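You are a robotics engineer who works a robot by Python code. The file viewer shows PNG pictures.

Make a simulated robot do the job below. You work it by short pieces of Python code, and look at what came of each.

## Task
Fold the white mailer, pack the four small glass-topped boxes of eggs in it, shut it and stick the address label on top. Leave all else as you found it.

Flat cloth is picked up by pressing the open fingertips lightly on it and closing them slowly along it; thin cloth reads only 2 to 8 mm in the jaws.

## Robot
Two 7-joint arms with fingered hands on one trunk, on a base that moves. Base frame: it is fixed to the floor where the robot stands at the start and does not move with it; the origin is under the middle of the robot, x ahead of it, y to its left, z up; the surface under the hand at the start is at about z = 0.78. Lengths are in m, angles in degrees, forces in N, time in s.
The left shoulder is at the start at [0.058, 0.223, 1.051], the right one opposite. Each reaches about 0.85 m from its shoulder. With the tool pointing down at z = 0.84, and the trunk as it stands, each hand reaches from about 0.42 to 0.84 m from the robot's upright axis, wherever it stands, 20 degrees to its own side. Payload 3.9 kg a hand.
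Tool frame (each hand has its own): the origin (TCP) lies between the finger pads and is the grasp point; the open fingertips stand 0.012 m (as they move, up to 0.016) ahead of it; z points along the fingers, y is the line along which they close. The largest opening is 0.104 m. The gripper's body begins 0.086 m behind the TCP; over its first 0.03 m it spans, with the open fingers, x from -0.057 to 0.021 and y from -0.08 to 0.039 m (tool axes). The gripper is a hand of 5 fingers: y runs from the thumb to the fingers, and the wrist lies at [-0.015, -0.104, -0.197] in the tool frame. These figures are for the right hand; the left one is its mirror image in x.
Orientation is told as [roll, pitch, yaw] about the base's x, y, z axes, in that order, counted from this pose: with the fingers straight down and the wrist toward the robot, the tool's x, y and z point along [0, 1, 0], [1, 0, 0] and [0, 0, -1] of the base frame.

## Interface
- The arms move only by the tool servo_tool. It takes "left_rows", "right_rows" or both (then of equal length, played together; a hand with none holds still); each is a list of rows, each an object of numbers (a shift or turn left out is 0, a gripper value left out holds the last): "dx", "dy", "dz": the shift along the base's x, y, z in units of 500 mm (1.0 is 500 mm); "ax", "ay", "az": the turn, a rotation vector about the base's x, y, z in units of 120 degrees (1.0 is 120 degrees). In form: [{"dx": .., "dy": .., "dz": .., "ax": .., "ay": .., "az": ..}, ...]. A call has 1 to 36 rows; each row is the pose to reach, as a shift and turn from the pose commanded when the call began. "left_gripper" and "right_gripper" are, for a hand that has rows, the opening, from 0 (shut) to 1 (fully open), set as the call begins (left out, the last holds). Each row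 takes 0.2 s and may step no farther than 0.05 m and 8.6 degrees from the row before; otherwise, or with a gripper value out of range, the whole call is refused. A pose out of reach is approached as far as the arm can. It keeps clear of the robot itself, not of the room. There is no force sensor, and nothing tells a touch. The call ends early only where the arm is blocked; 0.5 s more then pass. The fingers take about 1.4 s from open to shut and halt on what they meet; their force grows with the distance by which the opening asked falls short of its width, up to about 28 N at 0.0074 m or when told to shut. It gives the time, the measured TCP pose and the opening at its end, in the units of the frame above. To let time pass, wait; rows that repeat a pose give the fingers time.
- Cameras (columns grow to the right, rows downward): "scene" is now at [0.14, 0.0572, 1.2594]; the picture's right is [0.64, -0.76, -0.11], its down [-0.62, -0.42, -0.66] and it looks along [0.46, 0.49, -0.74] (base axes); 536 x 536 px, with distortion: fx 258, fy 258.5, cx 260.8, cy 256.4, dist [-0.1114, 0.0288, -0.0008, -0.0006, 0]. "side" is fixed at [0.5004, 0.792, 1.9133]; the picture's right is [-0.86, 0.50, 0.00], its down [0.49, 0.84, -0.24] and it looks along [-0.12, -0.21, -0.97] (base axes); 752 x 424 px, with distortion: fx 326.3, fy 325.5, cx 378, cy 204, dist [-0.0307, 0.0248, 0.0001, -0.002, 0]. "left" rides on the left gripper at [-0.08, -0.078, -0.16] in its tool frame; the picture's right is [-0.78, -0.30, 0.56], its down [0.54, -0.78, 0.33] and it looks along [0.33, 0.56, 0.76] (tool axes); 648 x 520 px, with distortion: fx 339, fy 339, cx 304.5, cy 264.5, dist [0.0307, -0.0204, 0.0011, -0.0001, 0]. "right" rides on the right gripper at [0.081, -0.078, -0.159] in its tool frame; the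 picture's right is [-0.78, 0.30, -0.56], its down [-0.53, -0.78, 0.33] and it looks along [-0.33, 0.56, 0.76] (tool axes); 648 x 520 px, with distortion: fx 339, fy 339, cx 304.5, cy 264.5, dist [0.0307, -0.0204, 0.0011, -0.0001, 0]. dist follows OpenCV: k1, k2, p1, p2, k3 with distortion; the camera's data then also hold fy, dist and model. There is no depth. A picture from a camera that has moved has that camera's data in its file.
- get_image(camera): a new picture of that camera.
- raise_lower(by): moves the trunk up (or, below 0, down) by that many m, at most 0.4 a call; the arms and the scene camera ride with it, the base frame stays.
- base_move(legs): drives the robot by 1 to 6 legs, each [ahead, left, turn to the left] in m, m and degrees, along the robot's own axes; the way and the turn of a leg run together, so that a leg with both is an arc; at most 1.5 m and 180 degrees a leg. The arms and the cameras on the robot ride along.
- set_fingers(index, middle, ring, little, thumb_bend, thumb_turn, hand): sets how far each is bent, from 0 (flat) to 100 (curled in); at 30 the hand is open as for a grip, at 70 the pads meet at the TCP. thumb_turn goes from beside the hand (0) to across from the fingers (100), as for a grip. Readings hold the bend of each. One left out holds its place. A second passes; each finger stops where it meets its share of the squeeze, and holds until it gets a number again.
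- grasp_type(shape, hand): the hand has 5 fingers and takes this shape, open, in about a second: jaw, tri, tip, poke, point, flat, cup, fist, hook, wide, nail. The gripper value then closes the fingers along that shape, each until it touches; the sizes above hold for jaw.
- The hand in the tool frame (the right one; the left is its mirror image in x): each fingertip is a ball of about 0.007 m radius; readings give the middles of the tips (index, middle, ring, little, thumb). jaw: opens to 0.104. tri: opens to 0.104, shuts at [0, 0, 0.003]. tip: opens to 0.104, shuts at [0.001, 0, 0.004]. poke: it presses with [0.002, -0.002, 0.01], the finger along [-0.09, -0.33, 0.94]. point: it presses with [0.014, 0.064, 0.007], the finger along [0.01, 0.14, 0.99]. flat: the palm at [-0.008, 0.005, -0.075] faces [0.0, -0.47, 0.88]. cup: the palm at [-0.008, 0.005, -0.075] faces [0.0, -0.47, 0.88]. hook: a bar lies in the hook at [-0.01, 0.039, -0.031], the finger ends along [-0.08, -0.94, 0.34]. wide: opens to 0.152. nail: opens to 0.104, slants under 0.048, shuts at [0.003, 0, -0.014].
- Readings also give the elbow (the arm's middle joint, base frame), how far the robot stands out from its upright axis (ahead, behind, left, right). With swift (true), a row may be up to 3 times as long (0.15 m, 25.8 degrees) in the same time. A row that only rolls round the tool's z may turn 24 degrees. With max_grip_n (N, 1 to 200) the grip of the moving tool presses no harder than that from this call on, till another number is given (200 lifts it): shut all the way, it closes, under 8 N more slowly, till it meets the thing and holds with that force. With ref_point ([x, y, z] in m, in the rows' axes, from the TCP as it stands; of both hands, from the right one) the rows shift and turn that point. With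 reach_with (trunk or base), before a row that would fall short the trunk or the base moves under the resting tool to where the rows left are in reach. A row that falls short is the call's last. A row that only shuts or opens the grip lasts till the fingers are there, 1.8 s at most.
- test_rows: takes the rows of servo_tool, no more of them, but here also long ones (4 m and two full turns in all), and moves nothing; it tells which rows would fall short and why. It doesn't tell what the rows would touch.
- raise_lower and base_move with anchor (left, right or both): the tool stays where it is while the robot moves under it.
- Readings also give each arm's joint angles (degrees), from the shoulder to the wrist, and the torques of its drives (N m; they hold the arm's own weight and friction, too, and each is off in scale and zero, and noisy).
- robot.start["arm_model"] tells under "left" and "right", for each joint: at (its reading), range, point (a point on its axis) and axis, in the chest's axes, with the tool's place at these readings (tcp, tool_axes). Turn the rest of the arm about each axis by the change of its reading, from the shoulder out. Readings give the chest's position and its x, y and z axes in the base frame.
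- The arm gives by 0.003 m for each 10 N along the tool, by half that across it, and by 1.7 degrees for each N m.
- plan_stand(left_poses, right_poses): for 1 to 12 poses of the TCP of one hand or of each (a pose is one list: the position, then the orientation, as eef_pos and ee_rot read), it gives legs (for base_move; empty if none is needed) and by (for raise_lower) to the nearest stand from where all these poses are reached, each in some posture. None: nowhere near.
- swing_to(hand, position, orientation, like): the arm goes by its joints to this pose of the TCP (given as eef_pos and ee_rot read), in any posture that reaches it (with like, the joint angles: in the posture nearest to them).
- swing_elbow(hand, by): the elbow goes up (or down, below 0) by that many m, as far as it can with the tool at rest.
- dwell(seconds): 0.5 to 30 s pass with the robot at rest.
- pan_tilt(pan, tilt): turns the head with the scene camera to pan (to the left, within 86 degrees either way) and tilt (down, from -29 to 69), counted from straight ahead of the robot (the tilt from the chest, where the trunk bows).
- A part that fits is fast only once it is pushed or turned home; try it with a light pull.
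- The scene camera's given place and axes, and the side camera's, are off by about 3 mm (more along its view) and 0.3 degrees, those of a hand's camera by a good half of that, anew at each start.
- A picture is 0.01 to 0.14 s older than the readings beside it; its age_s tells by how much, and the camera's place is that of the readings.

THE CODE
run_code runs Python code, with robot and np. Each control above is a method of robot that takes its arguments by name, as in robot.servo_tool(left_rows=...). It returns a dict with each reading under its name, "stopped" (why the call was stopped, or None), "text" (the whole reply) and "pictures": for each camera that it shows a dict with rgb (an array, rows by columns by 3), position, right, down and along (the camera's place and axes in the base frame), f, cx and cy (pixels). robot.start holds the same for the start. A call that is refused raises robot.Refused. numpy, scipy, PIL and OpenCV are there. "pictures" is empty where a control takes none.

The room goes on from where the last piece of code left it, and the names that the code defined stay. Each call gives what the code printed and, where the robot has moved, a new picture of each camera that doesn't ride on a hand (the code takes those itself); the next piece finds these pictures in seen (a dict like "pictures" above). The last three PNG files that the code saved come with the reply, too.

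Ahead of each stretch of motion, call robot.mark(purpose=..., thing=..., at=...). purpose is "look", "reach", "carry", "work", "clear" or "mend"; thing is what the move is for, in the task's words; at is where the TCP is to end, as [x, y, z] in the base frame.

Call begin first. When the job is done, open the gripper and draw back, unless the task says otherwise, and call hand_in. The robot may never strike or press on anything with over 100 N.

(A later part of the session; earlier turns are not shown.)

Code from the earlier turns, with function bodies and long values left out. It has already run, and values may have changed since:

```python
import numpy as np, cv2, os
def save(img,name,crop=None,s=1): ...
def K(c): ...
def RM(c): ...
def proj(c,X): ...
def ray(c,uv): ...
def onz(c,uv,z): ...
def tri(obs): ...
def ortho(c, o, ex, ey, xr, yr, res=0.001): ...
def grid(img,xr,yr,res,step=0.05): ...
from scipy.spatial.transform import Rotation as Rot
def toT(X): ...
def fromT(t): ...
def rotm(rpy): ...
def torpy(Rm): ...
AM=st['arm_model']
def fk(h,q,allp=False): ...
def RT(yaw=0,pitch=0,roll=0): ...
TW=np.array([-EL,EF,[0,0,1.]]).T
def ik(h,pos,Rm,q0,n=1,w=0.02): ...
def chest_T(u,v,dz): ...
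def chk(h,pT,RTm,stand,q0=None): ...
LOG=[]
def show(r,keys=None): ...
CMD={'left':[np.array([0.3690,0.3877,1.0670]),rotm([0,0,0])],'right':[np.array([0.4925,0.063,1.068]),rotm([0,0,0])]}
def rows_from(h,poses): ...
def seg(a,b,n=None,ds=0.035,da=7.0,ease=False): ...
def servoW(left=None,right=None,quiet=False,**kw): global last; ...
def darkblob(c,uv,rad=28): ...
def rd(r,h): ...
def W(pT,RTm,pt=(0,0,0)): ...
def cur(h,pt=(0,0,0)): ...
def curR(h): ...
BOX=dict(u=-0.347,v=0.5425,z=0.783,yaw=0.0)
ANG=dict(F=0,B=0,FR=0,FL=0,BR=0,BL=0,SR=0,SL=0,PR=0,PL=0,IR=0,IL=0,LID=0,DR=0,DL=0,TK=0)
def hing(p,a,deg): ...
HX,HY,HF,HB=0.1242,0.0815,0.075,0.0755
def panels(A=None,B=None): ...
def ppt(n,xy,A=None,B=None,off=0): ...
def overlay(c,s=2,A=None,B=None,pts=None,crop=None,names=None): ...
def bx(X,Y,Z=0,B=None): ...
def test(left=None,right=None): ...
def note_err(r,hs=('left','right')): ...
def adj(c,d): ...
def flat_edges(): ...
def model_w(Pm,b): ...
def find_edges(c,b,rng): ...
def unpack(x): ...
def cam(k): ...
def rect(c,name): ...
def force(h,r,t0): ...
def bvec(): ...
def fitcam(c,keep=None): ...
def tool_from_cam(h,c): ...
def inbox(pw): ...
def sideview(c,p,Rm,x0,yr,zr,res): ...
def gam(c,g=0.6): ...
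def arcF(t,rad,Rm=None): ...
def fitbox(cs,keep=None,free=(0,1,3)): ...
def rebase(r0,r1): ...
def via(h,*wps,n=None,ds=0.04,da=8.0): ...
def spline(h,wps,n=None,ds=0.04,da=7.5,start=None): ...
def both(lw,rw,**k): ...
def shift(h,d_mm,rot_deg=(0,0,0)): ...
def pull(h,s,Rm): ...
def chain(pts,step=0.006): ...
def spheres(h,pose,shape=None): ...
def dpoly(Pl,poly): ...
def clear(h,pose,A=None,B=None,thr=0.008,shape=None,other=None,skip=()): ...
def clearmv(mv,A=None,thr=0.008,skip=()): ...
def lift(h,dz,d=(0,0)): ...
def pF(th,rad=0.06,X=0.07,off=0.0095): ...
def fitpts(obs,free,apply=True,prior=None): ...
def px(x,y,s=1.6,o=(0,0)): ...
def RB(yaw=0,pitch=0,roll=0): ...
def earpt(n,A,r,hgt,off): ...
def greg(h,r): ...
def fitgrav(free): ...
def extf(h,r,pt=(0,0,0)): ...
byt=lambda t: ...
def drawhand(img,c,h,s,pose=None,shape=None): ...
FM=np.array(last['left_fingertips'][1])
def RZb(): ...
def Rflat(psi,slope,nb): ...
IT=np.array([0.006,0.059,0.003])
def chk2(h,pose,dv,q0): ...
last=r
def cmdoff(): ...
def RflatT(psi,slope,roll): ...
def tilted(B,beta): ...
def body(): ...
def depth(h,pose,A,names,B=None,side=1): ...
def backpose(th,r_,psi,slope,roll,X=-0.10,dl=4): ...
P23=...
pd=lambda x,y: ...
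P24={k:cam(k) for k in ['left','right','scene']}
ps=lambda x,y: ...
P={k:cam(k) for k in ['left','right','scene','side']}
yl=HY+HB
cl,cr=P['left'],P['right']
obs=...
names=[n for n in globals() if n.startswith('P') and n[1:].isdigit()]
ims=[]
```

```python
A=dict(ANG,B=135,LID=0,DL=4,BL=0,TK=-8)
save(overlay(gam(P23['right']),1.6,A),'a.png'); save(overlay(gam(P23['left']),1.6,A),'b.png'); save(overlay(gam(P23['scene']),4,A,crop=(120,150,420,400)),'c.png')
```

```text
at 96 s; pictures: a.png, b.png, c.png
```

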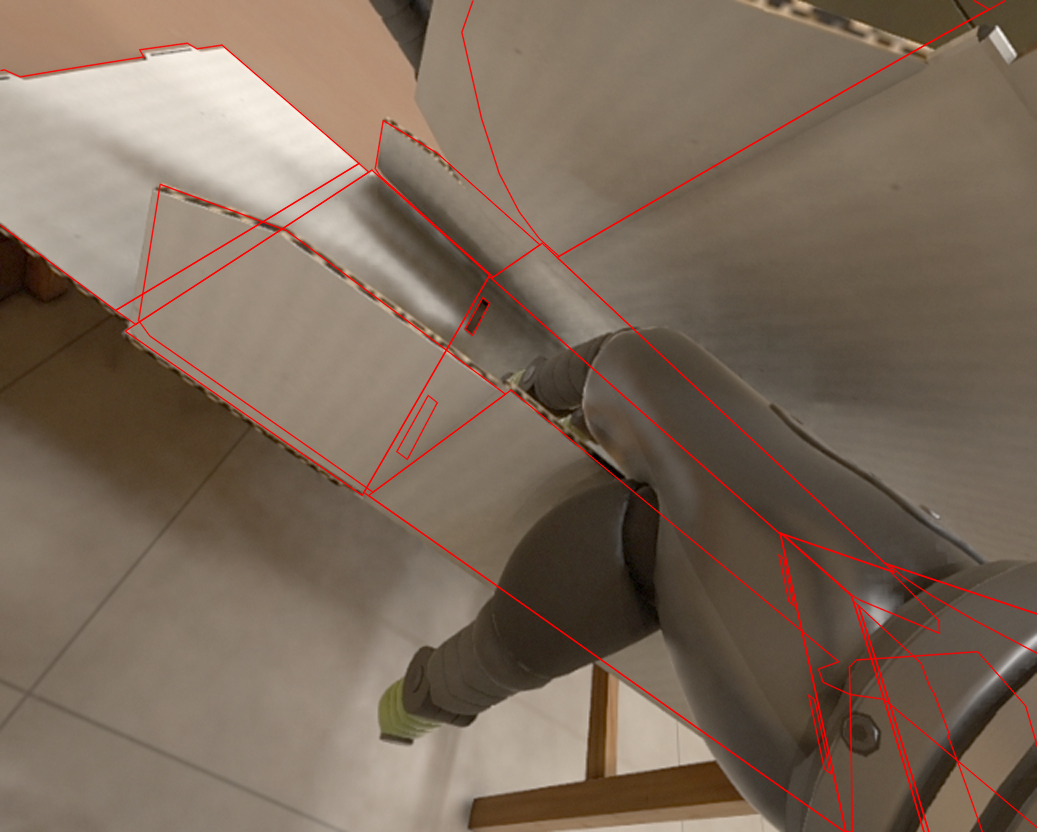

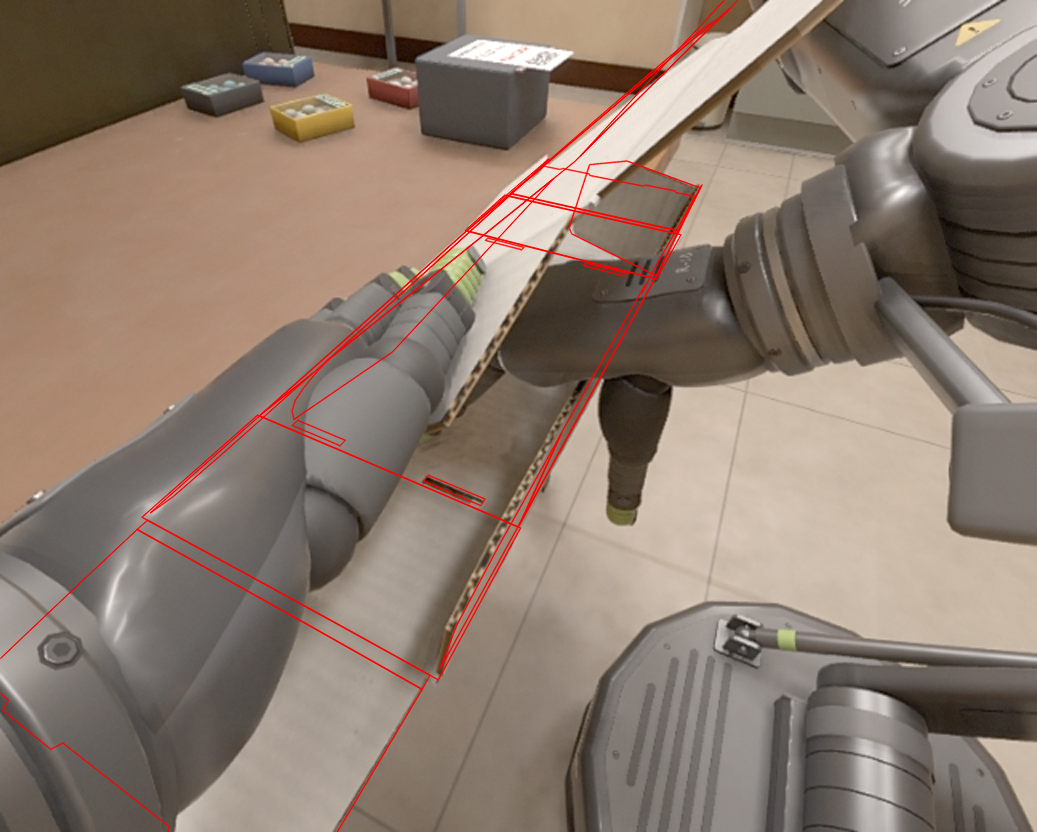

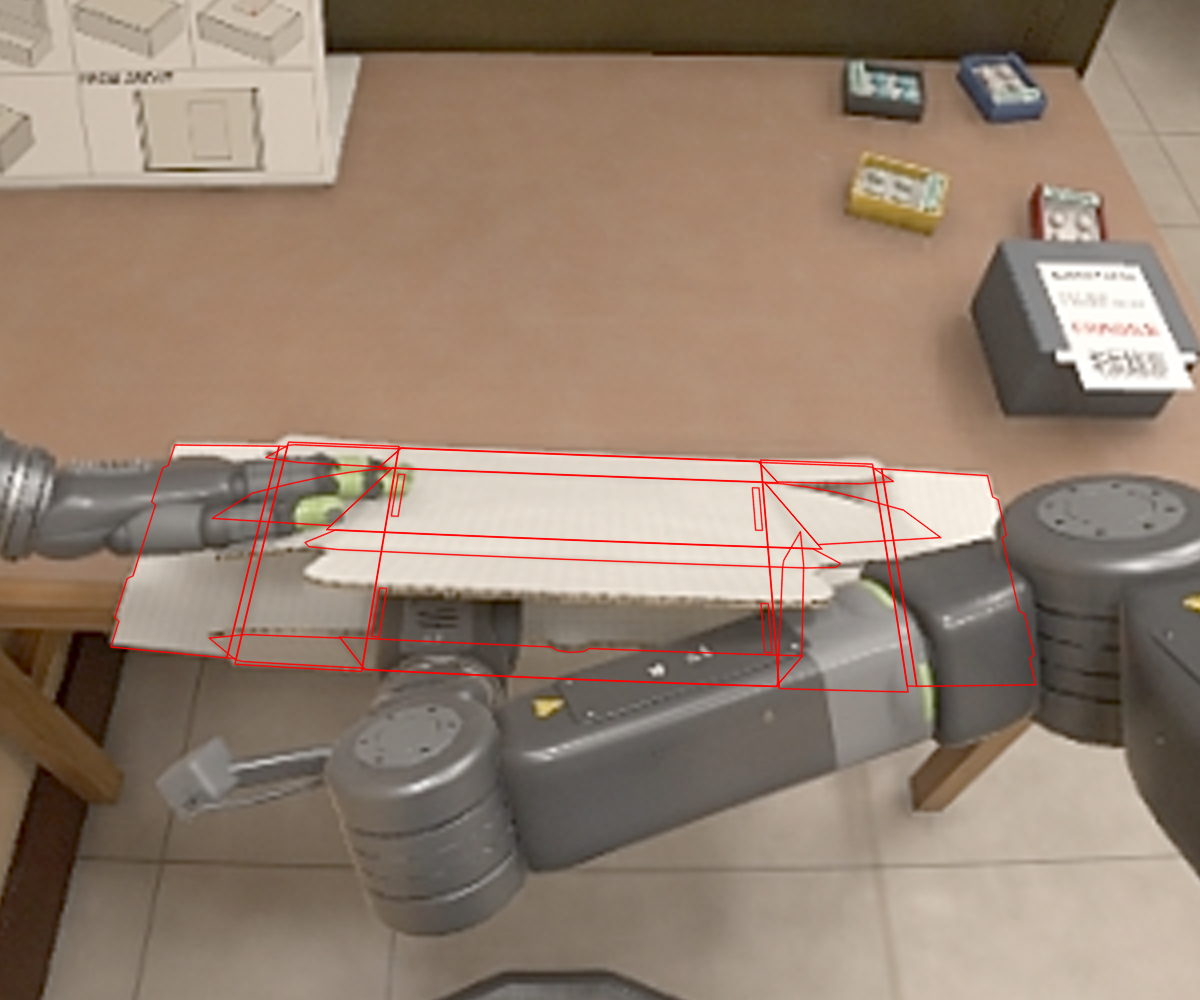

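```python
pose=lambda r,h:(np.array(r[h+'_eef_pos']),rotm(r[h+'_ee_rot']))
print('now',clear('left',pose(last,'left'),thr=0.03))
print('P24',clear('left',pose(LOG[-2],'left'),thr=0.03))
save(overlay(gam(P24['left']),1.6),'a.png')
save(drawhand(overlay(gam(P['side']),4),P['side'],'left',4)[300:1300,900:2100],'b.png')
for i,n in enumerate(['index','middle','ring','little','thumb']): print(n,inbox(pose(last,'left')[0]+pose(last,'left')[1]@np.array(last['left_fingertips'][i])))
```

```text
now {'index-DL': 23, 'thumb-DL': 0}
P24 {'palm-DL': 3, 'index-LID': 5, 'index-DL': -1, 'middle-LID': 18, 'middle-DL': 8, 'ring-LID': 26, 'ring-DL': 16, 'little-DL': 24, 'thumb-LID': 16, 'thumb-DL': -3}
index [-0.1602  0.1884  0.0998]
middle [-0.1619  0.1942  0.0759]
ring [-0.1795  0.1876  0.0592]
little [-0.2116  0.18    0.0523]
thumb [-0.1838  0.1739  0.1451]
at 96 s; pictures: a.png, b.png
```

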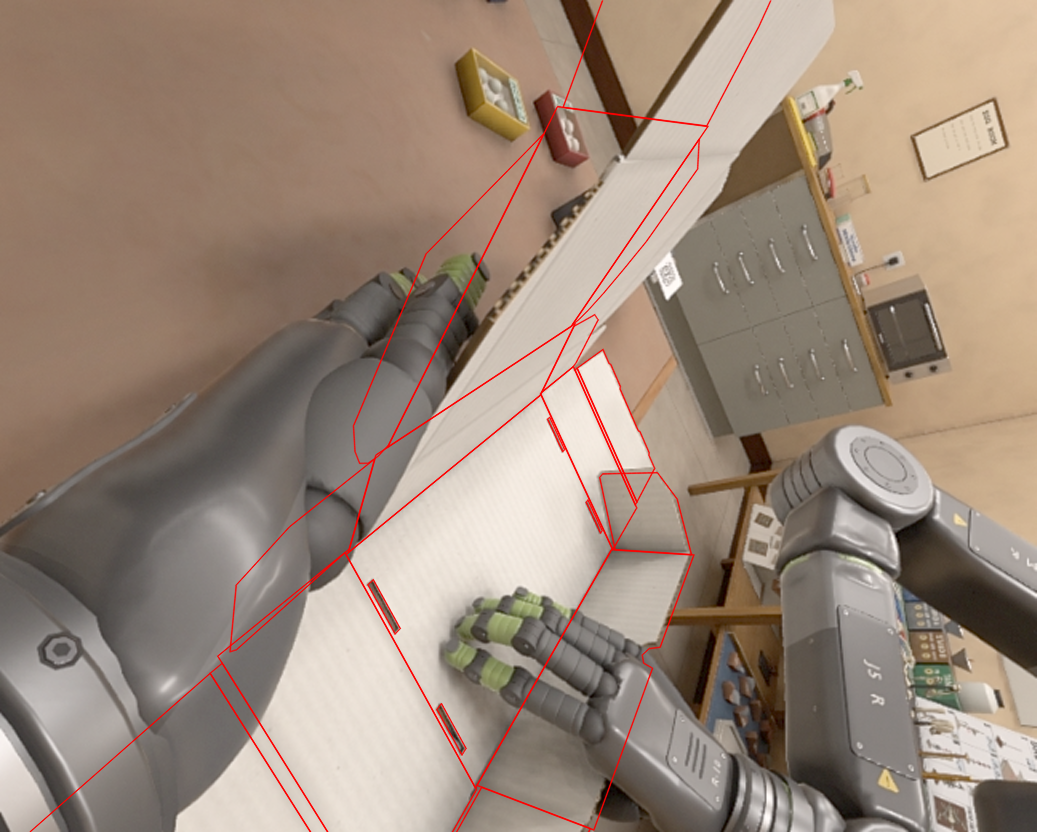

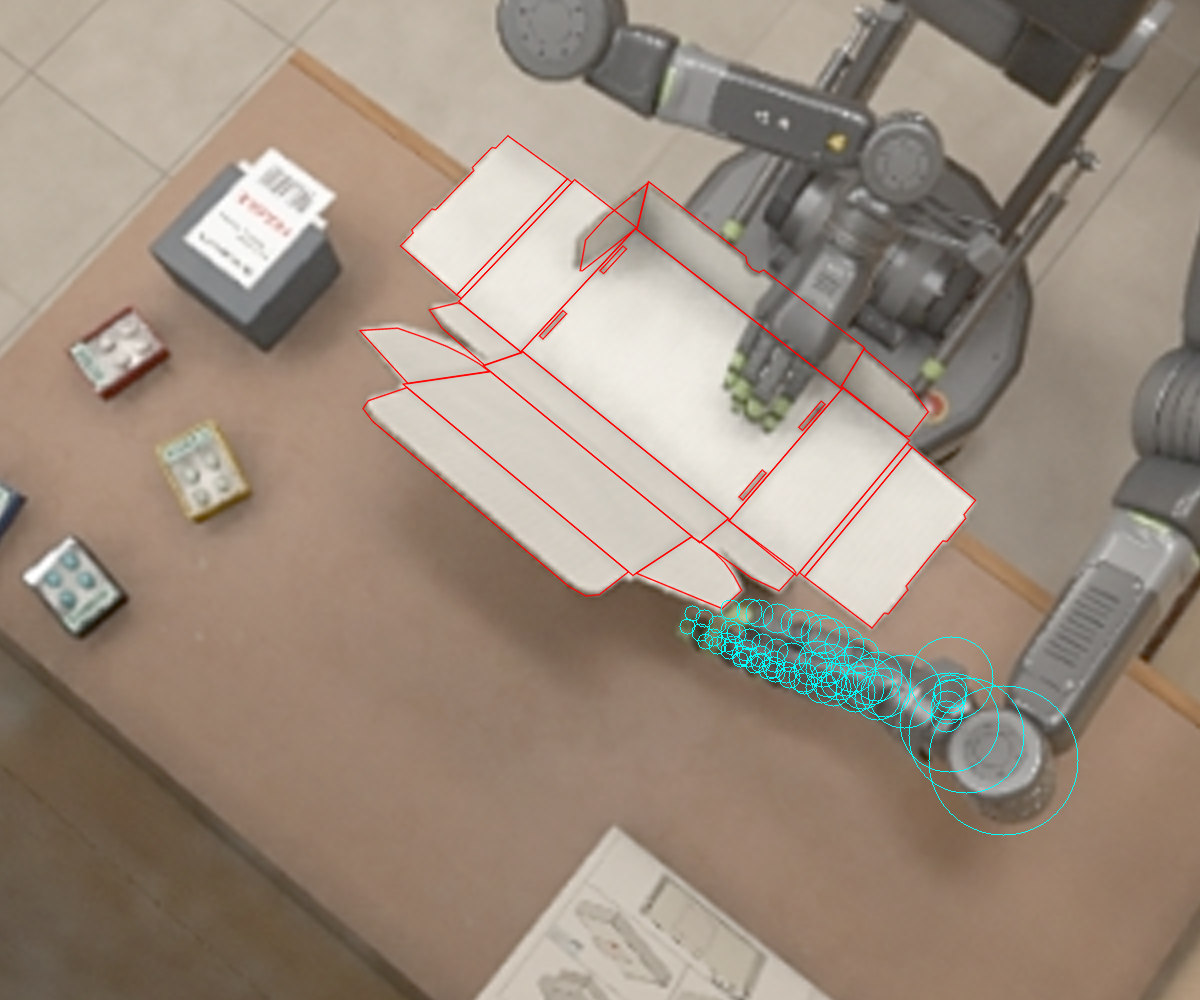

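```python
def zz(c,crop,s): 
    return cv2.resize(gam(c)['rgb'][crop[1]:crop[3],crop[0]:crop[2]],None,fx=s,fy=s,interpolation=cv2.INTER_CUBIC)
cr_=(220,20,400,140)
save(np.vstack([zz(P24['right'],cr_,5),zz(P['right'],cr_,5)]),'a.png')
save(np.vstack([zz(P24['left'],(260,60,500,260),3),zz(P['left'],(230,130,470,400),3)]),'b.png')
cr_=(440,200,648,330)
save(np.vstack([zz(P24['right'],cr_,4),zz(P['right'],cr_,4)]),'c.png')
```

```text
at 96 s; pictures: a.png, b.png, c.png
```

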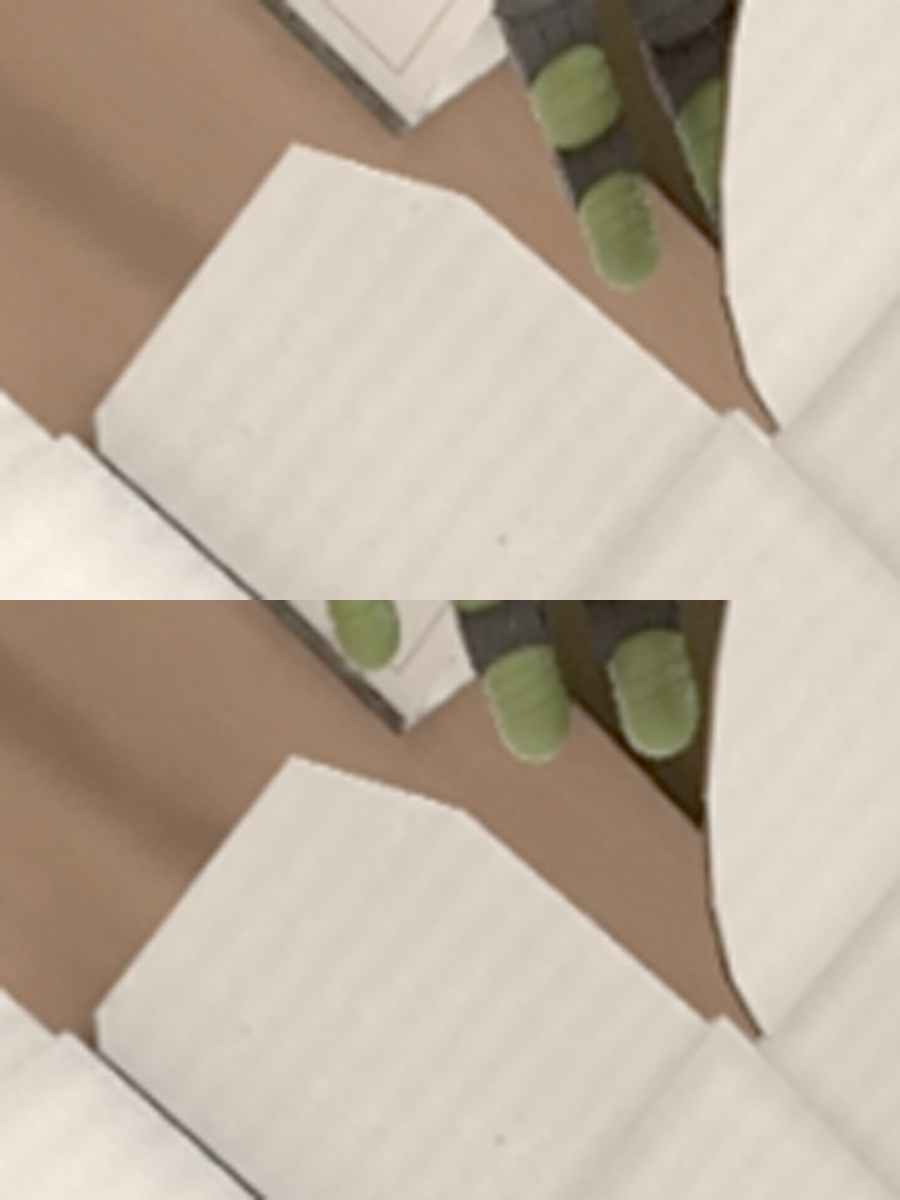

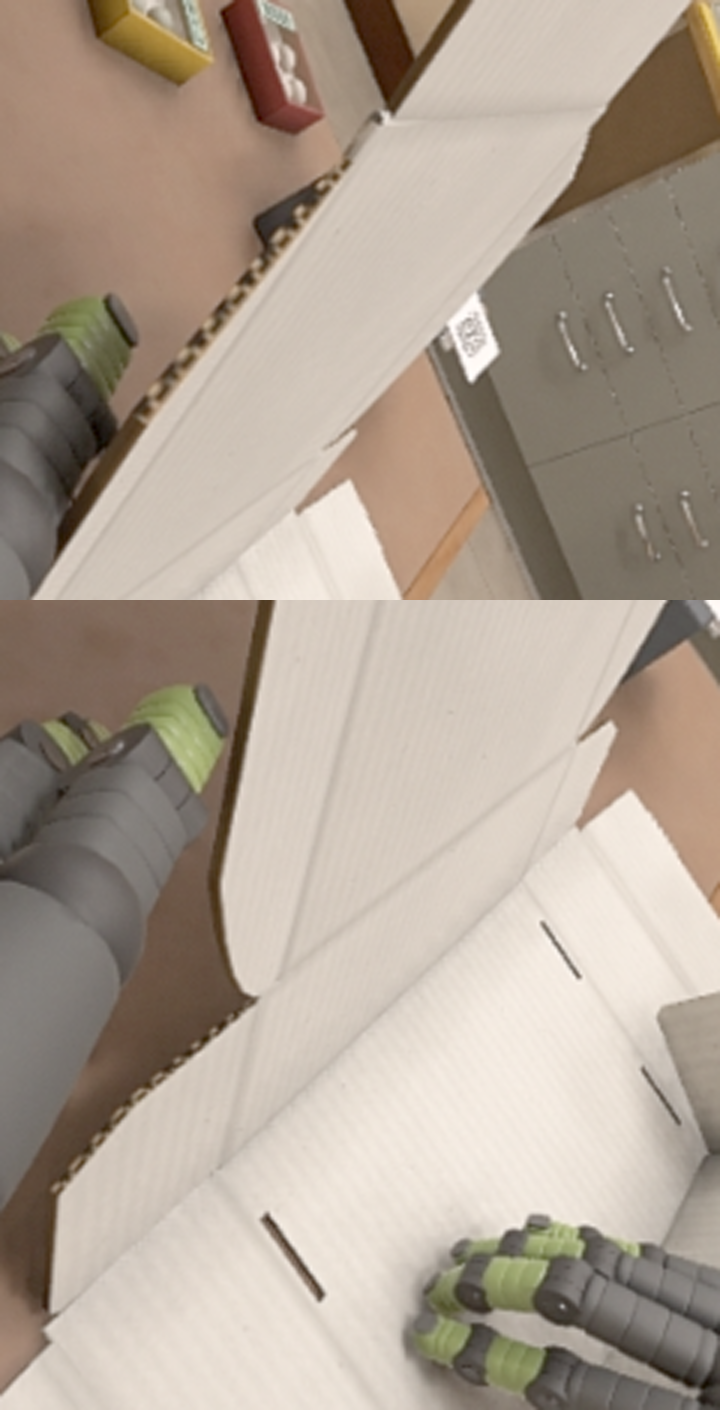

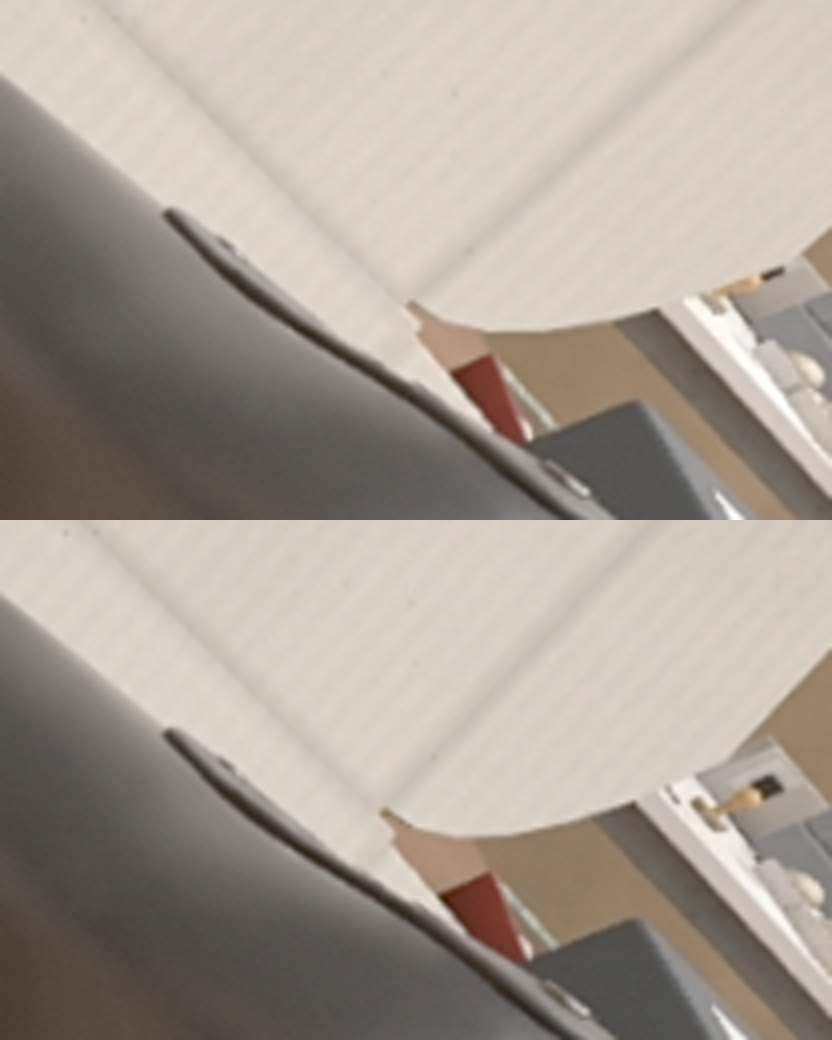

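```python
ANG.update(B=53.5,LID=6,BL=1)
e1=np.array([0,0.76,0.65]);e1/=np.linalg.norm(e1); e2=np.array([0,-e1[2],e1[1]])
Rb=RZb().T@curR('left'); a=Rb@e1;n=Rb@e2
print('psi',np.degrees(np.arctan2(-a[0],a[1])),'slope',np.degrees(np.arcsin(-a[2])),'n',n)
print(AM['left']['range'],AM['right']['range'])
def who(h,pose,A,name,side=1):
    "deepest sphere on a panel's outer face and its place on the panel"
    T,poly=panels(A)[name]; best=(-1,)
    for n,S in spheres(h,pose).items():
        Pl=(S[:,:3]-T[:3,3])@T[:3,:3]; Pz=Pl.copy(); Pz[:,2]=-0.001
        e=dpoly(Pz,poly)+0.001; ok=e<S[:,3]
        for i in np.where(ok)[0]:
            if abs(Pl[i,2])>0.04: continue
            dd=(Pl[i,2]+0.0022 if side==1 else -Pl[i,2])+np.sqrt(S[i,3]**2-e[i]**2)
            if dd>best[0]: best=(dd,n,i,Pl[i,:2])
    return best
def earpose(n,Bw,phi,r_,h_,psi,slope,roll,tp=FM,hand='left',Rm=None):
    A=dict(ANG,**{n[0]:Bw,n:phi})
    if Rm is None:
        ps_=np.radians(psi); pn=np.array([np.cos(ps_),np.sin(ps_),0])*np.cos(np.radians(roll))+np.array([0,0,-1])*np.sin(np.radians(roll))
        Rm=Rflat(psi,slope,pn)
    p=earpt(n,A,r_,h_,0.0095); nin=panels(A)[n][0][:3,2]
    for it in range(2):
        w=who(hand,W(p,Rm,tp),A,n)
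        if w[0]>-1: p=p-nin*w[0]
    w=who(hand,W(p,Rm,tp),A,n)
    return W(p,Rm,tp),A,(w[1],int(w[2]),round(abs(w[3][0])-0.1225,3),round(abs(w[3][1])-HY,3)) if w[0]>-1 else None
q=last['left_joint angles']
for st in [(50,-8,0.058,0.05,-85,30,0),(54,10,0.058,0.045,-82,30,0),(55,35,0.058,0.035,-78,30,0),(55,60,0.058,0.028,-72,30,0),(55,90,0.058,0.022,-65,30,0),(55,115,0.058,0.018,-60,30,0),(55,142,0.058,0.016,-55,30,0)]:
    po,A,w=earpose('BL',*st); q,ep,er,el=chk2('left',po,0,q)
    print(st[:2],w,np.round(inbox(po[0]+po[1]@FM),3),np.round(q),ep,er,clear('left',po,A,skip=('BL',)))
```

```text
psi -78.0 slope 28.00000000000001 n [ 0.1613 -0.983  -0.0877]
[[-66.0, 170.0], [-23.0, 147.0], [-147.0, 147.0], [2.0, 144.0], [-164.0, 164.0], [-115.0, 115.0], [-172.0, 172.0]] [[-66.0, 170.0], [-23.0, 147.0], [-147.0, 147.0], [2.0, 144.0], [-164.0, 164.0], [-115.0, 115.0], [-172.0, 172.0]]
(50, -8) ('index', 2, np.float64(0.062), np.float64(0.069)) [-0.175  0.145  0.012] [ 58.  30. -50.  36. 115. -95. -10.] 0.0 0.0 {'middle-table': 7, 'ring-table': -7, 'little-table': -7}
(54, 10) ('index', 2, np.float64(0.069), np.float64(0.066)) [-0.185  0.123  0.025] [ 51.  39. -47.  54. 118. -90.  -2.] 0.0 0.0 {'ring-table': 6, 'little-table': -1}
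(55, 35) ('index', 0, np.float64(0.065), np.float64(0.052)) [-0.185  0.092  0.036] [ 41.  46. -39.  72. 117. -83.   7.] 0.0 0.0 {'little-IL': 8}
(55, 60) ('index', 0, np.float64(0.071), np.float64(0.045)) [-0.17   0.065  0.046] [ 28.  49. -29.  88. 112. -75.  18.] 0.0 0.0 {}
(55, 90) ('index', 0, np.float64(0.075), np.float64(0.04)) [-0.136  0.047  0.051] [ 18.  48. -23. 103. 104. -65.  31.] 0.0 0.0 {}
(55, 115) ('middle', 0, np.float64(0.058), np.float64(0.018)) [-0.106  0.046  0.047] [ 16.  46. -26. 109.  95. -57.  40.] 0.0 0.0 {}
(55, 142) ('middle', 0, np.float64(0.058), np.float64(0.016)) [-0.082  0.055  0.038] [ 18.  44. -32. 111.  87. -49.  49.] 0.0 0.0 {}
at 96 s; pictures: none, as the robot has not moved
```

```python
q=last['left_joint angles']
sts=[(50,-10,0.050,0.058,-80,30,-25),(54,8,0.052,0.054,-80,30,-25),(56,35,0.052,0.042,-76,32,-18),(56,60,0.052,0.030,-72,34,-10),(56,90,0.056,0.022,-66,36,-5),(56,115,0.058,0.018,-62,36,0),(56,143,0.058,0.016,-58,36,0)]
BLp=[]
for st in sts:
    po,A,w=earpose('BL',*st); q,ep,er,el=chk2('left',po,0,q); BLp.append(po)
    print(st[:2],w,np.round(inbox(po[0]+po[1]@FM),3),np.round(q),ep,er,clear('left',po,A,skip=('BL',)))
# right hop
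print('right now',inbox(CMD['right'][0]+CMD['right'][1]@IT),np.degrees(Rot.from_matrix(curR('right')@RB(0,12,0).T).as_rotvec()))
print('actual',inbox(pose(last,'right')[0]+pose(last,'right')[1]@np.array(last['right_fingertips'][0])))
for pit in [12,4,0,-2,-5]:
  for Y in [-0.008,-0.003]:
    po=W(bx(0.02,Y,0.007),RB(0,pit,0),IT)
    for F in np.arange(95,60,-0.5):
        if who('right',po,dict(ANG,F=F),'F')[0]>0: break
    sp=spheres('right',po)
    print(pit,Y,'wall',F,who('right',po,dict(ANG,F=F),'F')[1:], 'thumb low',round((sp['thumb'][:,2]-sp['thumb'][:,3]).min()-BOX['z'],4), np.round(chk2('right',po,0,last['right_joint angles'])[0]))
```

```text
(50, -10) ('ring', 4, np.float64(0.083), np.float64(0.049)) [-0.167  0.145  0.023] [ 50.  34. -41.  52. 116. -88.  22.] 0.0 0.0 {'ring-table': 6, 'little-table': 1}
(54, 8) ('middle', 4, np.float64(0.075), np.float64(0.062)) [-0.176  0.121  0.038] [ 47.  39. -40.  62. 118. -87.  26.] 0.0 0.0 {}
(56, 35) ('index', 0, np.float64(0.056), np.float64(0.063)) [-0.177  0.095  0.042] [ 39.  45. -35.  77. 115. -81.  28.] 0.0 0.0 {}
(56, 60) ('index', 0, np.float64(0.062), np.float64(0.05)) [-0.166  0.069  0.044] [ 32.  49. -32.  90. 111. -74.  30.] 0.0 0.0 {}
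(56, 90) ('index', 0, np.float64(0.071), np.float64(0.041)) [-0.138  0.047  0.05 ] [ 26.  51. -31. 104. 103. -65.  40.] 0.0 0.0 {}
(56, 115) ('middle', 0, np.float64(0.058), np.float64(0.018)) [-0.106  0.045  0.046] [ 26.  50. -35. 110.  95. -58.  46.] 0.0 0.0 {}
(56, 143) ('middle', 0, np.float64(0.058), np.float64(0.016)) [-0.082  0.055  0.037] [ 28.  48. -41. 111.  87. -52.  54.] 0.0 0.0 {}
right now [-0.0912 -0.0075  0.0015] [-0.      0.      6.4059]
actual [-0.0959 -0.0107  0.0092]
12 -0.008 wall 95.0 ('ring', np.int64(12), array([ 0.0546, -0.1533])) thumb low -0.0247 [ 18.  19. -64. 124. -23. -94.  65.]
12 -0.003 wall 95.0 ('ring', np.int64(13), array([ 0.0547, -0.1575])) thumb low -0.0247 [ 24.  22. -70. 123. -19. -96.  71.]
4 -0.008 wall 95.0 ('index', np.int64(13), array([ 0.0183, -0.1589])) thumb low -0.0083 [  43.   25.  -81.  124.    2. -102.   85.]
4 -0.003 wall 95.0 ('index', np.int64(14), array([ 0.0181, -0.165 ])) thumb low -0.0083 [  30.   21.  -68.  124.   -6. -101.   71.]
0 -0.008 wall 85.5 ('thumb', np.int64(13), array([ 0.026 , -0.1618])) thumb low 0.0 [ 64.  25. -98. 124.  21. -97. 102.]
0 -0.003 wall 89.5 ('thumb', np.int64(13), array([ 0.026 , -0.1604])) thumb low 0.0 [ 64.  25. -98. 123.  21. -97. 102.]
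-2 -0.008 wall 86.5 ('thumb', np.int64(13), array([ 0.026 , -0.1646])) thumb low 0.0041 [  67.   25. -100.  123.   25.  -95.  104.]
-2 -0.003 wall 90.5 ('thumb', np.int64(13), array([ 0.026 , -0.1634])) thumb low 0.0041 [  67.   25. -100.  123.   25.  -95.  103.]
-5 -0.008 wall 87.5 ('thumb', np.int64(12), array([ 0.026, -0.163])) thumb low 0.0103 [  71.   25. -102.  123.   31.  -93.  105.]
-5 -0.003 wall 91.5 ('thumb', np.int64(12), array([ 0.026 , -0.1619])) thumb low 0.0103 [  71.   25. -101.  122.   31.  -92.  104.]
at 96 s; pictures: none, as the robot has not moved
```

```python
def wallangle(h,po,name='F'):
    for F in np.arange(60,100,0.5):
        S=spheres(h,po)['thumb']; T,poly=panels(dict(ANG,F=F))[name]
        if (dpoly((S[:,:3]-T[:3,3])@T[:3,:3],poly)-S[:,3]).min()>0 and ((S[11:14,:3]-T[:3,3])@T[:3,2]).max()<0: return F
print('model now',wallangle('right',pose(last,'right')))
OFFR=np.array([-0.002,-0.002,-0.0015])
for pit in [8,4,0,-3]:
    print(pit,[(Y,wallangle('right',W(bx(0.02,Y,0.009),RB(0,pit,0),IT))) for Y in [-0.016,-0.012,-0.008,-0.004,0]], [clear('right',W(bx(0.02,-0.012,0.009),RB(0,pit,0),IT),dict(ANG,F=80),skip=('base',))])
print(cmdoff())
```

```text
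model now 76.5
8 [(-0.016, np.float64(74.5)), (-0.012, np.float64(77.5)), (-0.008, np.float64(80.5)), (-0.004, np.float64(83.5)), (0, np.float64(87.0))] [{'thumb-F': 3, 'index-table': 4, 'middle-table': 3, 'ring-table': 7}]
4 [(-0.016, np.float64(76.5)), (-0.012, np.float64(80.0)), (-0.008, np.float64(83.5)), (-0.004, np.float64(86.5)), (0, np.float64(90.0))] [{'thumb-F': 0, 'index-table': 4, 'middle-table': 3, 'ring-table': 7}]
0 [(-0.016, np.float64(78.5)), (-0.012, np.float64(82.0)), (-0.008, np.float64(85.5)), (-0.004, np.float64(88.5)), (0, np.float64(91.5))] [{'thumb-F': -2, 'index-table': 4, 'middle-table': 3, 'ring-table': 7}]
-3 [(-0.016, np.float64(79.5)), (-0.012, np.float64(83.0)), (-0.008, np.float64(86.5)), (-0.004, np.float64(89.5)), (0, np.float64(92.5))] [{'thumb-F': -3, 'index-table': 4, 'middle-table': 3, 'ring-table': 7}]
{'left': array([ 0. ,  0.7, -0.3]), 'right': array([-1.8, -1.5, -1. ])}
at 96 s; pictures: scene, side
```

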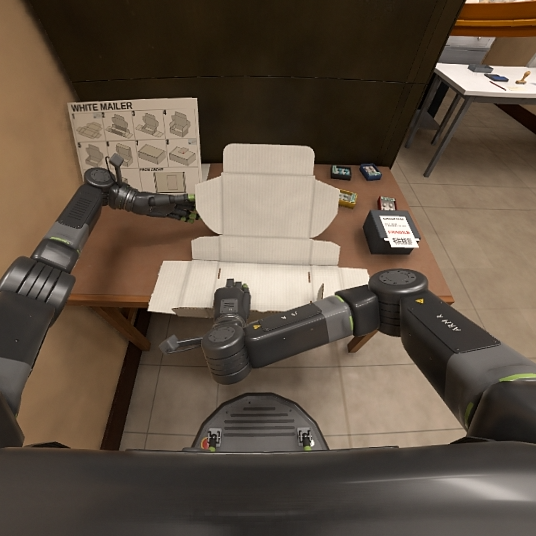

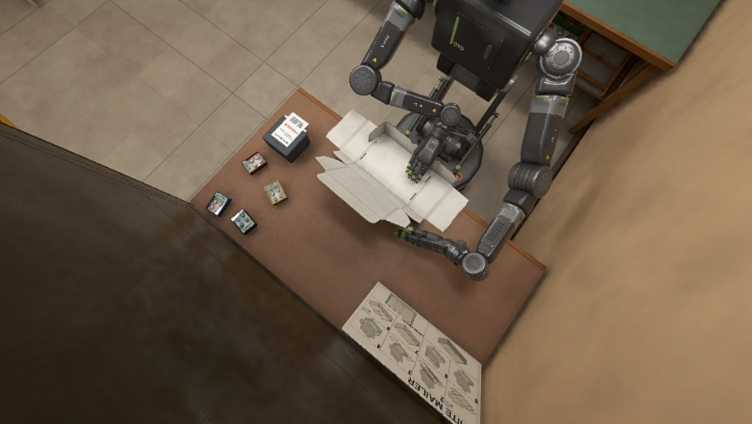

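```python
def hold(X,Y,z,pit,yaw=0): return W(bx(X,Y,z)-OFFR,RB(yaw,pit,0),IT)
r0=CMD['right']
rw=[hold(-0.088,-0.014,0.024,12,6)]+seg(hold(-0.088,-0.014,0.024,12,6),hold(0.02,-0.017,0.024,14,0),3)+[hold(0.02,-0.013,0.011,14),hold(0.02,-0.012,0.000,12)]+seg(hold(0.02,-0.012,0.0,12),hold(0.02,-0.011,-0.0005,-4),3)
po0,_,_=earpose('BL',50,-10,0.050,0.060,-80,30,-25); po0=(po0[0]+np.array([0,0,0.003]),po0[1])
l1=W(bx(-0.185,0.192,0.066),Rflat(-79,29,(0.16,-0.97,0.05)),FM)
l2=W(bx(-0.182,0.168,0.038),TW.T@po0[1],FM)
lw=[CMD['left']]*4+spline('left',[l1,l2,po0],5)
print(len(lw),len(rw))
clearmv(dict(left=lw,right=rw),thr=0.004)
test(left=lw,right=rw)
```

```text
9 9
0 left {'thumb-DL': 0}
1 left {'thumb-DL': 0}
2 left {'thumb-DL': 0}
3 left {'thumb-DL': 0}
4 right {'palm-F': 4}
5 right {'palm-F': -3, 'index-base': -6, 'index-table': -3, 'middle-base': -6, 'middle-table': -4, 'ring-base': -2, 'ring-table': 0}
6 right {'thumb-F': -3, 'index-base': -6, 'index-table': -3, 'middle-base': -7, 'middle-table': -4, 'ring-base': -3, 'ring-table': 0}
7 right {'thumb-F': -8, 'index-base': -6, 'index-table': -4, 'middle-base': -7, 'middle-table': -5, 'ring-base': -3, 'ring-table': -1}
8 right {'thumb-F': -10, 'index-base': -6, 'index-table': -4, 'middle-base': -7, 'middle-table': -5, 'ring-base': -3, 'ring-table': -1}
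every row is in reach
left fingertips at the last pose, as now bent (base frame): [[0.324, 0.668, 0.833], [0.318, 0.666, 0.808], [0.298, 0.675, 0.797], [0.273, 0.697, 0.793], [0.315, 0.69, 0.88]]
right fingertips at the last pose, as now bent (base frame): [[0.23, 0.436, 0.781], [0.237, 0.421, 0.78], [0.244, 0.405, 0.784], [0.248, 0.39, 0.803], [0.122, 0.391, 0.79]]
at 96 s; pictures: scene, side
```

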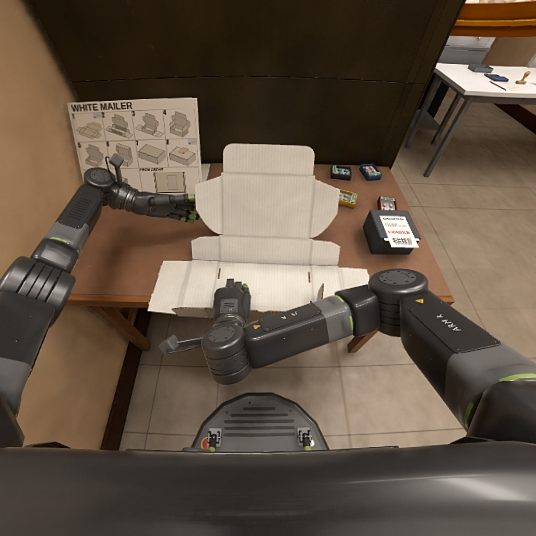

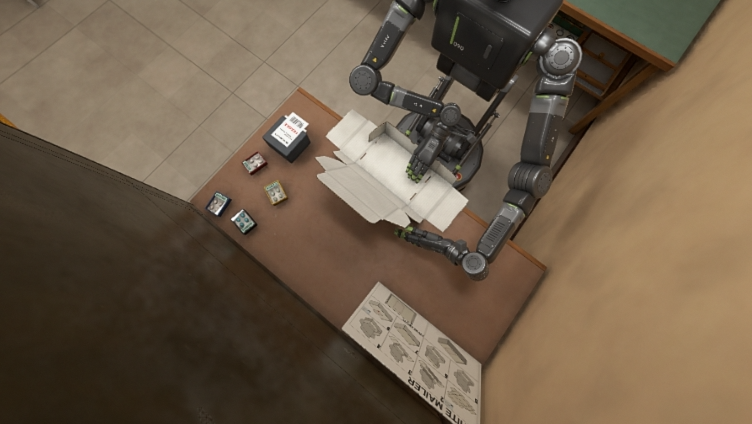

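```python
robot.mark(purpose='reach',thing='white mailer: back-left ear (right hand holds the base)',at=[float(x) for x in lw[-1][0]])
r=servoW(left=lw,right=rw)
print(extf('left',r,FM),extf('right',r,IT), inbox(pose(r,'right')[0]+pose(r,'right')[1]@np.array(r['right_fingertips'][0])), r['right_bend'])
P26={k:cam(k) for k in ['left','right','scene']}
save(overlay(gam(P26['left']),1.6),'a.png');save(overlay(gam(P26['right']),1.6),'b.png')
```

```text
left err [-0.0629 -1.7246 -0.9518] rot [ 0.0534 -0.1193 -0.1706] w 0.0961 q [49.6, 33.4, -37.7, 52.3, 113.5, -89.7, 23.1]
right err [-4.1388  0.7046  6.7917] rot [ 2.2984 -0.0864 -0.2941] w 0.1017 q [60.0, 25.0, -92.7, 123.8, 21.1, -99.1, 97.9]
[-0.3  0.2 -0.4] [ 1.  -1.  16.9] [ 0.0181 -0.0084  0.0101] [30.0, 30.0, 30.0, 30.0, 30.0, 97.0]
at 99 s; pictures: scene, side, a.png, b.png
```

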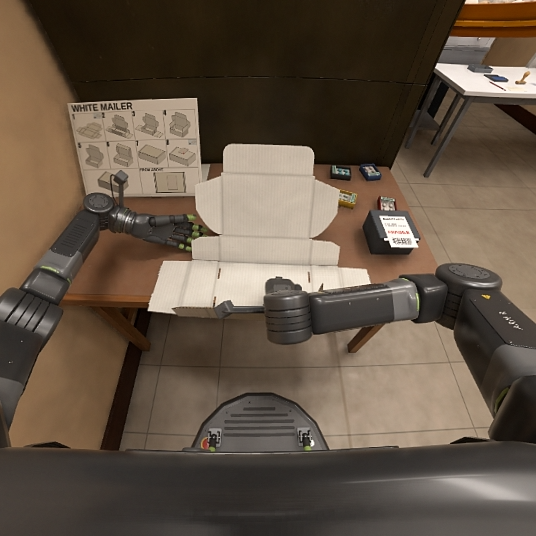

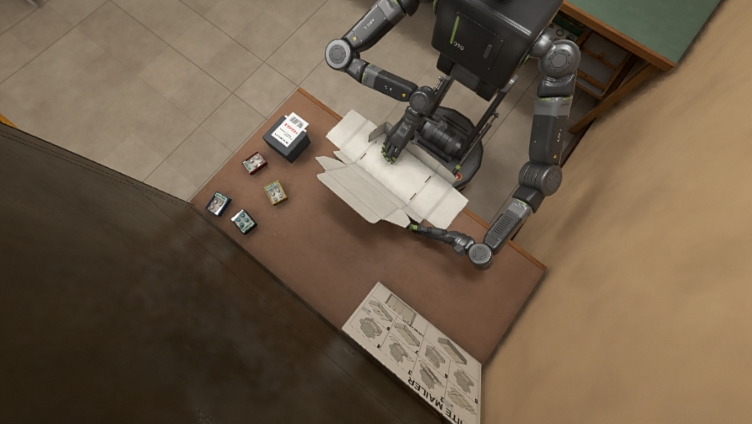

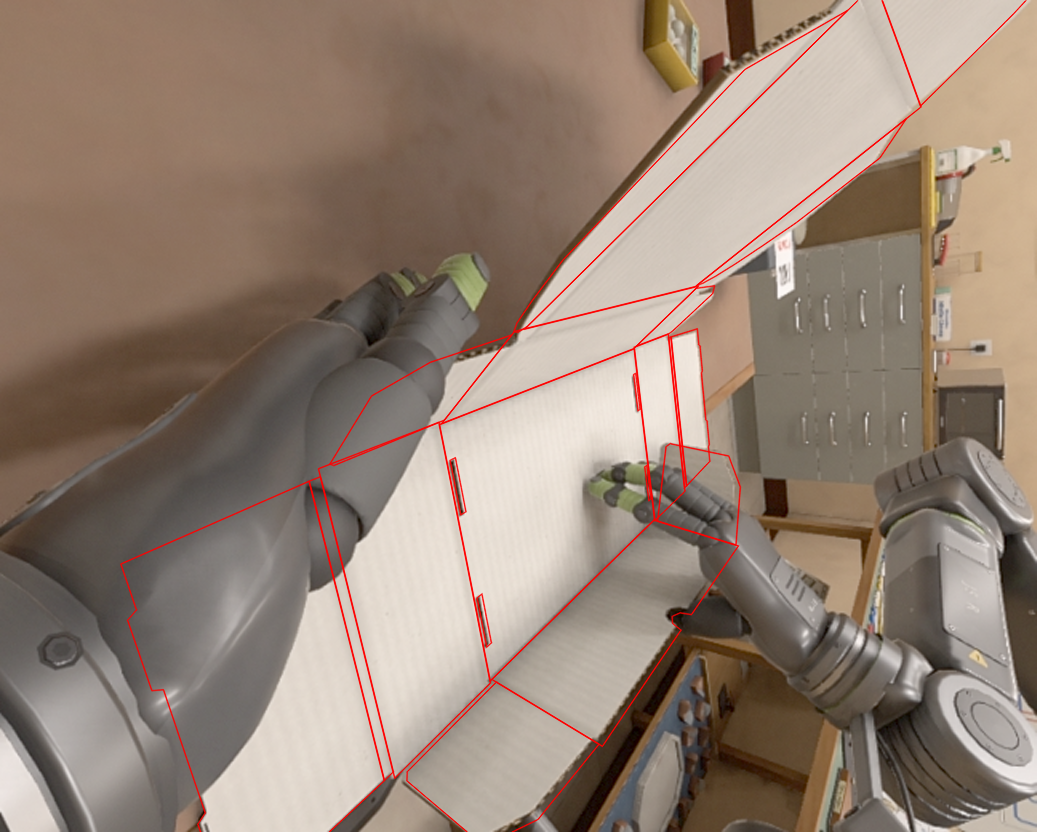

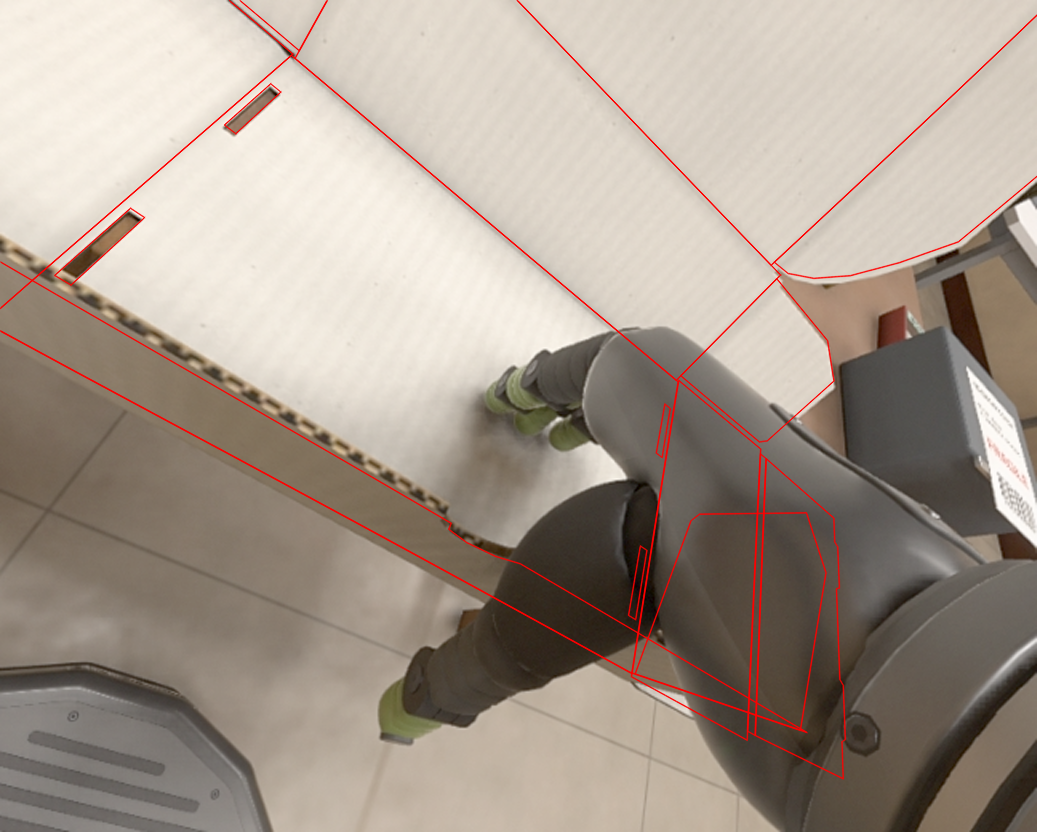

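```python
cr=P26['right']
fitpts([(cr,px(200,350),'F',(-0.1,-HY-HF),(0,-HY-HF)),(cr,px(400,475),'F',(-0.1,-HY-HF),(0,-HY-HF)),(cr,px(20,248),'F',(-0.1,-HY-HF),(0,-HY-HF))],['F'])
ANG['B']=52.5
q=last['left_joint angles']
sts=[(84,-14,0.058,0.040,-72,34,10),(85,10,0.058,0.036,-72,36,10),(85,35,0.058,0.034,-72,38,10),(85,62,0.058,0.032,-74,40,8),(85,90,0.058,0.032,-78,42,5),(84,116,0.058,0.032,-82,44,0),(84,141,0.058,0.032,-86,44,0)]
FLp=[]
for st in sts:
    po,A,w=earpose('FL',*st); q,ep,er,el=chk2('left',po,0,q); FLp.append(po); A['BL']=83
    print(st[:2],w,np.round(inbox(po[0]+po[1]@FM),3),np.round(q),ep,er,el,clear('left',po,A,skip=('FL',),other=CMD['right']))
```

```text
{'F': 82.9325} res [-1.7  1.2  0.5]
(84, -14) ('middle', 3, np.float64(0.074), np.float64(0.051)) [-0.176 -0.109  0.037] [-19.  70.  -5. 121. 116. -58.   8.] 0.0 0.0 [-0.87 -0.04  1.05] {}
(85, 10) ('middle', 0, np.float64(0.058), np.float64(0.036)) [-0.181 -0.084  0.036] [-10.  64.  -7. 117. 110. -65.  14.] 0.0 0.0 [-0.86 -0.03  1.01] {}
(85, 35) ('index', 0, np.float64(0.049), np.float64(0.058)) [-0.176 -0.06   0.036] [  3.  65. -18. 115. 109. -65.  18.] 0.0 0.0 [-0.86  0.    1.02] {}
(85, 62) ('index', 0, np.float64(0.051), np.float64(0.055)) [-0.163 -0.04   0.036] [ 16.  64. -29. 113. 108. -66.  23.] 0.0 0.0 [-0.86  0.04  1.01] {}
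(85, 90) ('index', 0, np.float64(0.055), np.float64(0.055)) [-0.14  -0.027  0.037] [ 30.  61. -42. 110. 107. -67.  27.] 0.0 0.0 [-0.85  0.08  1.02] {}
(84, 116) ('index', 0, np.float64(0.06), np.float64(0.055)) [-0.113 -0.025  0.038] [ 40.  58. -52. 110. 107. -68.  33.] 0.0 0.0 [-0.84  0.11  1.02] {}
(84, 141) ('index', 0, np.float64(0.063), np.float64(0.055)) [-0.088 -0.036  0.037] [ 43.  56. -56. 110. 106. -68.  33.] 0.0 0.0 [-0.83  0.12  1.02] {}
at 99 s; pictures: none, as the robot has not moved
```

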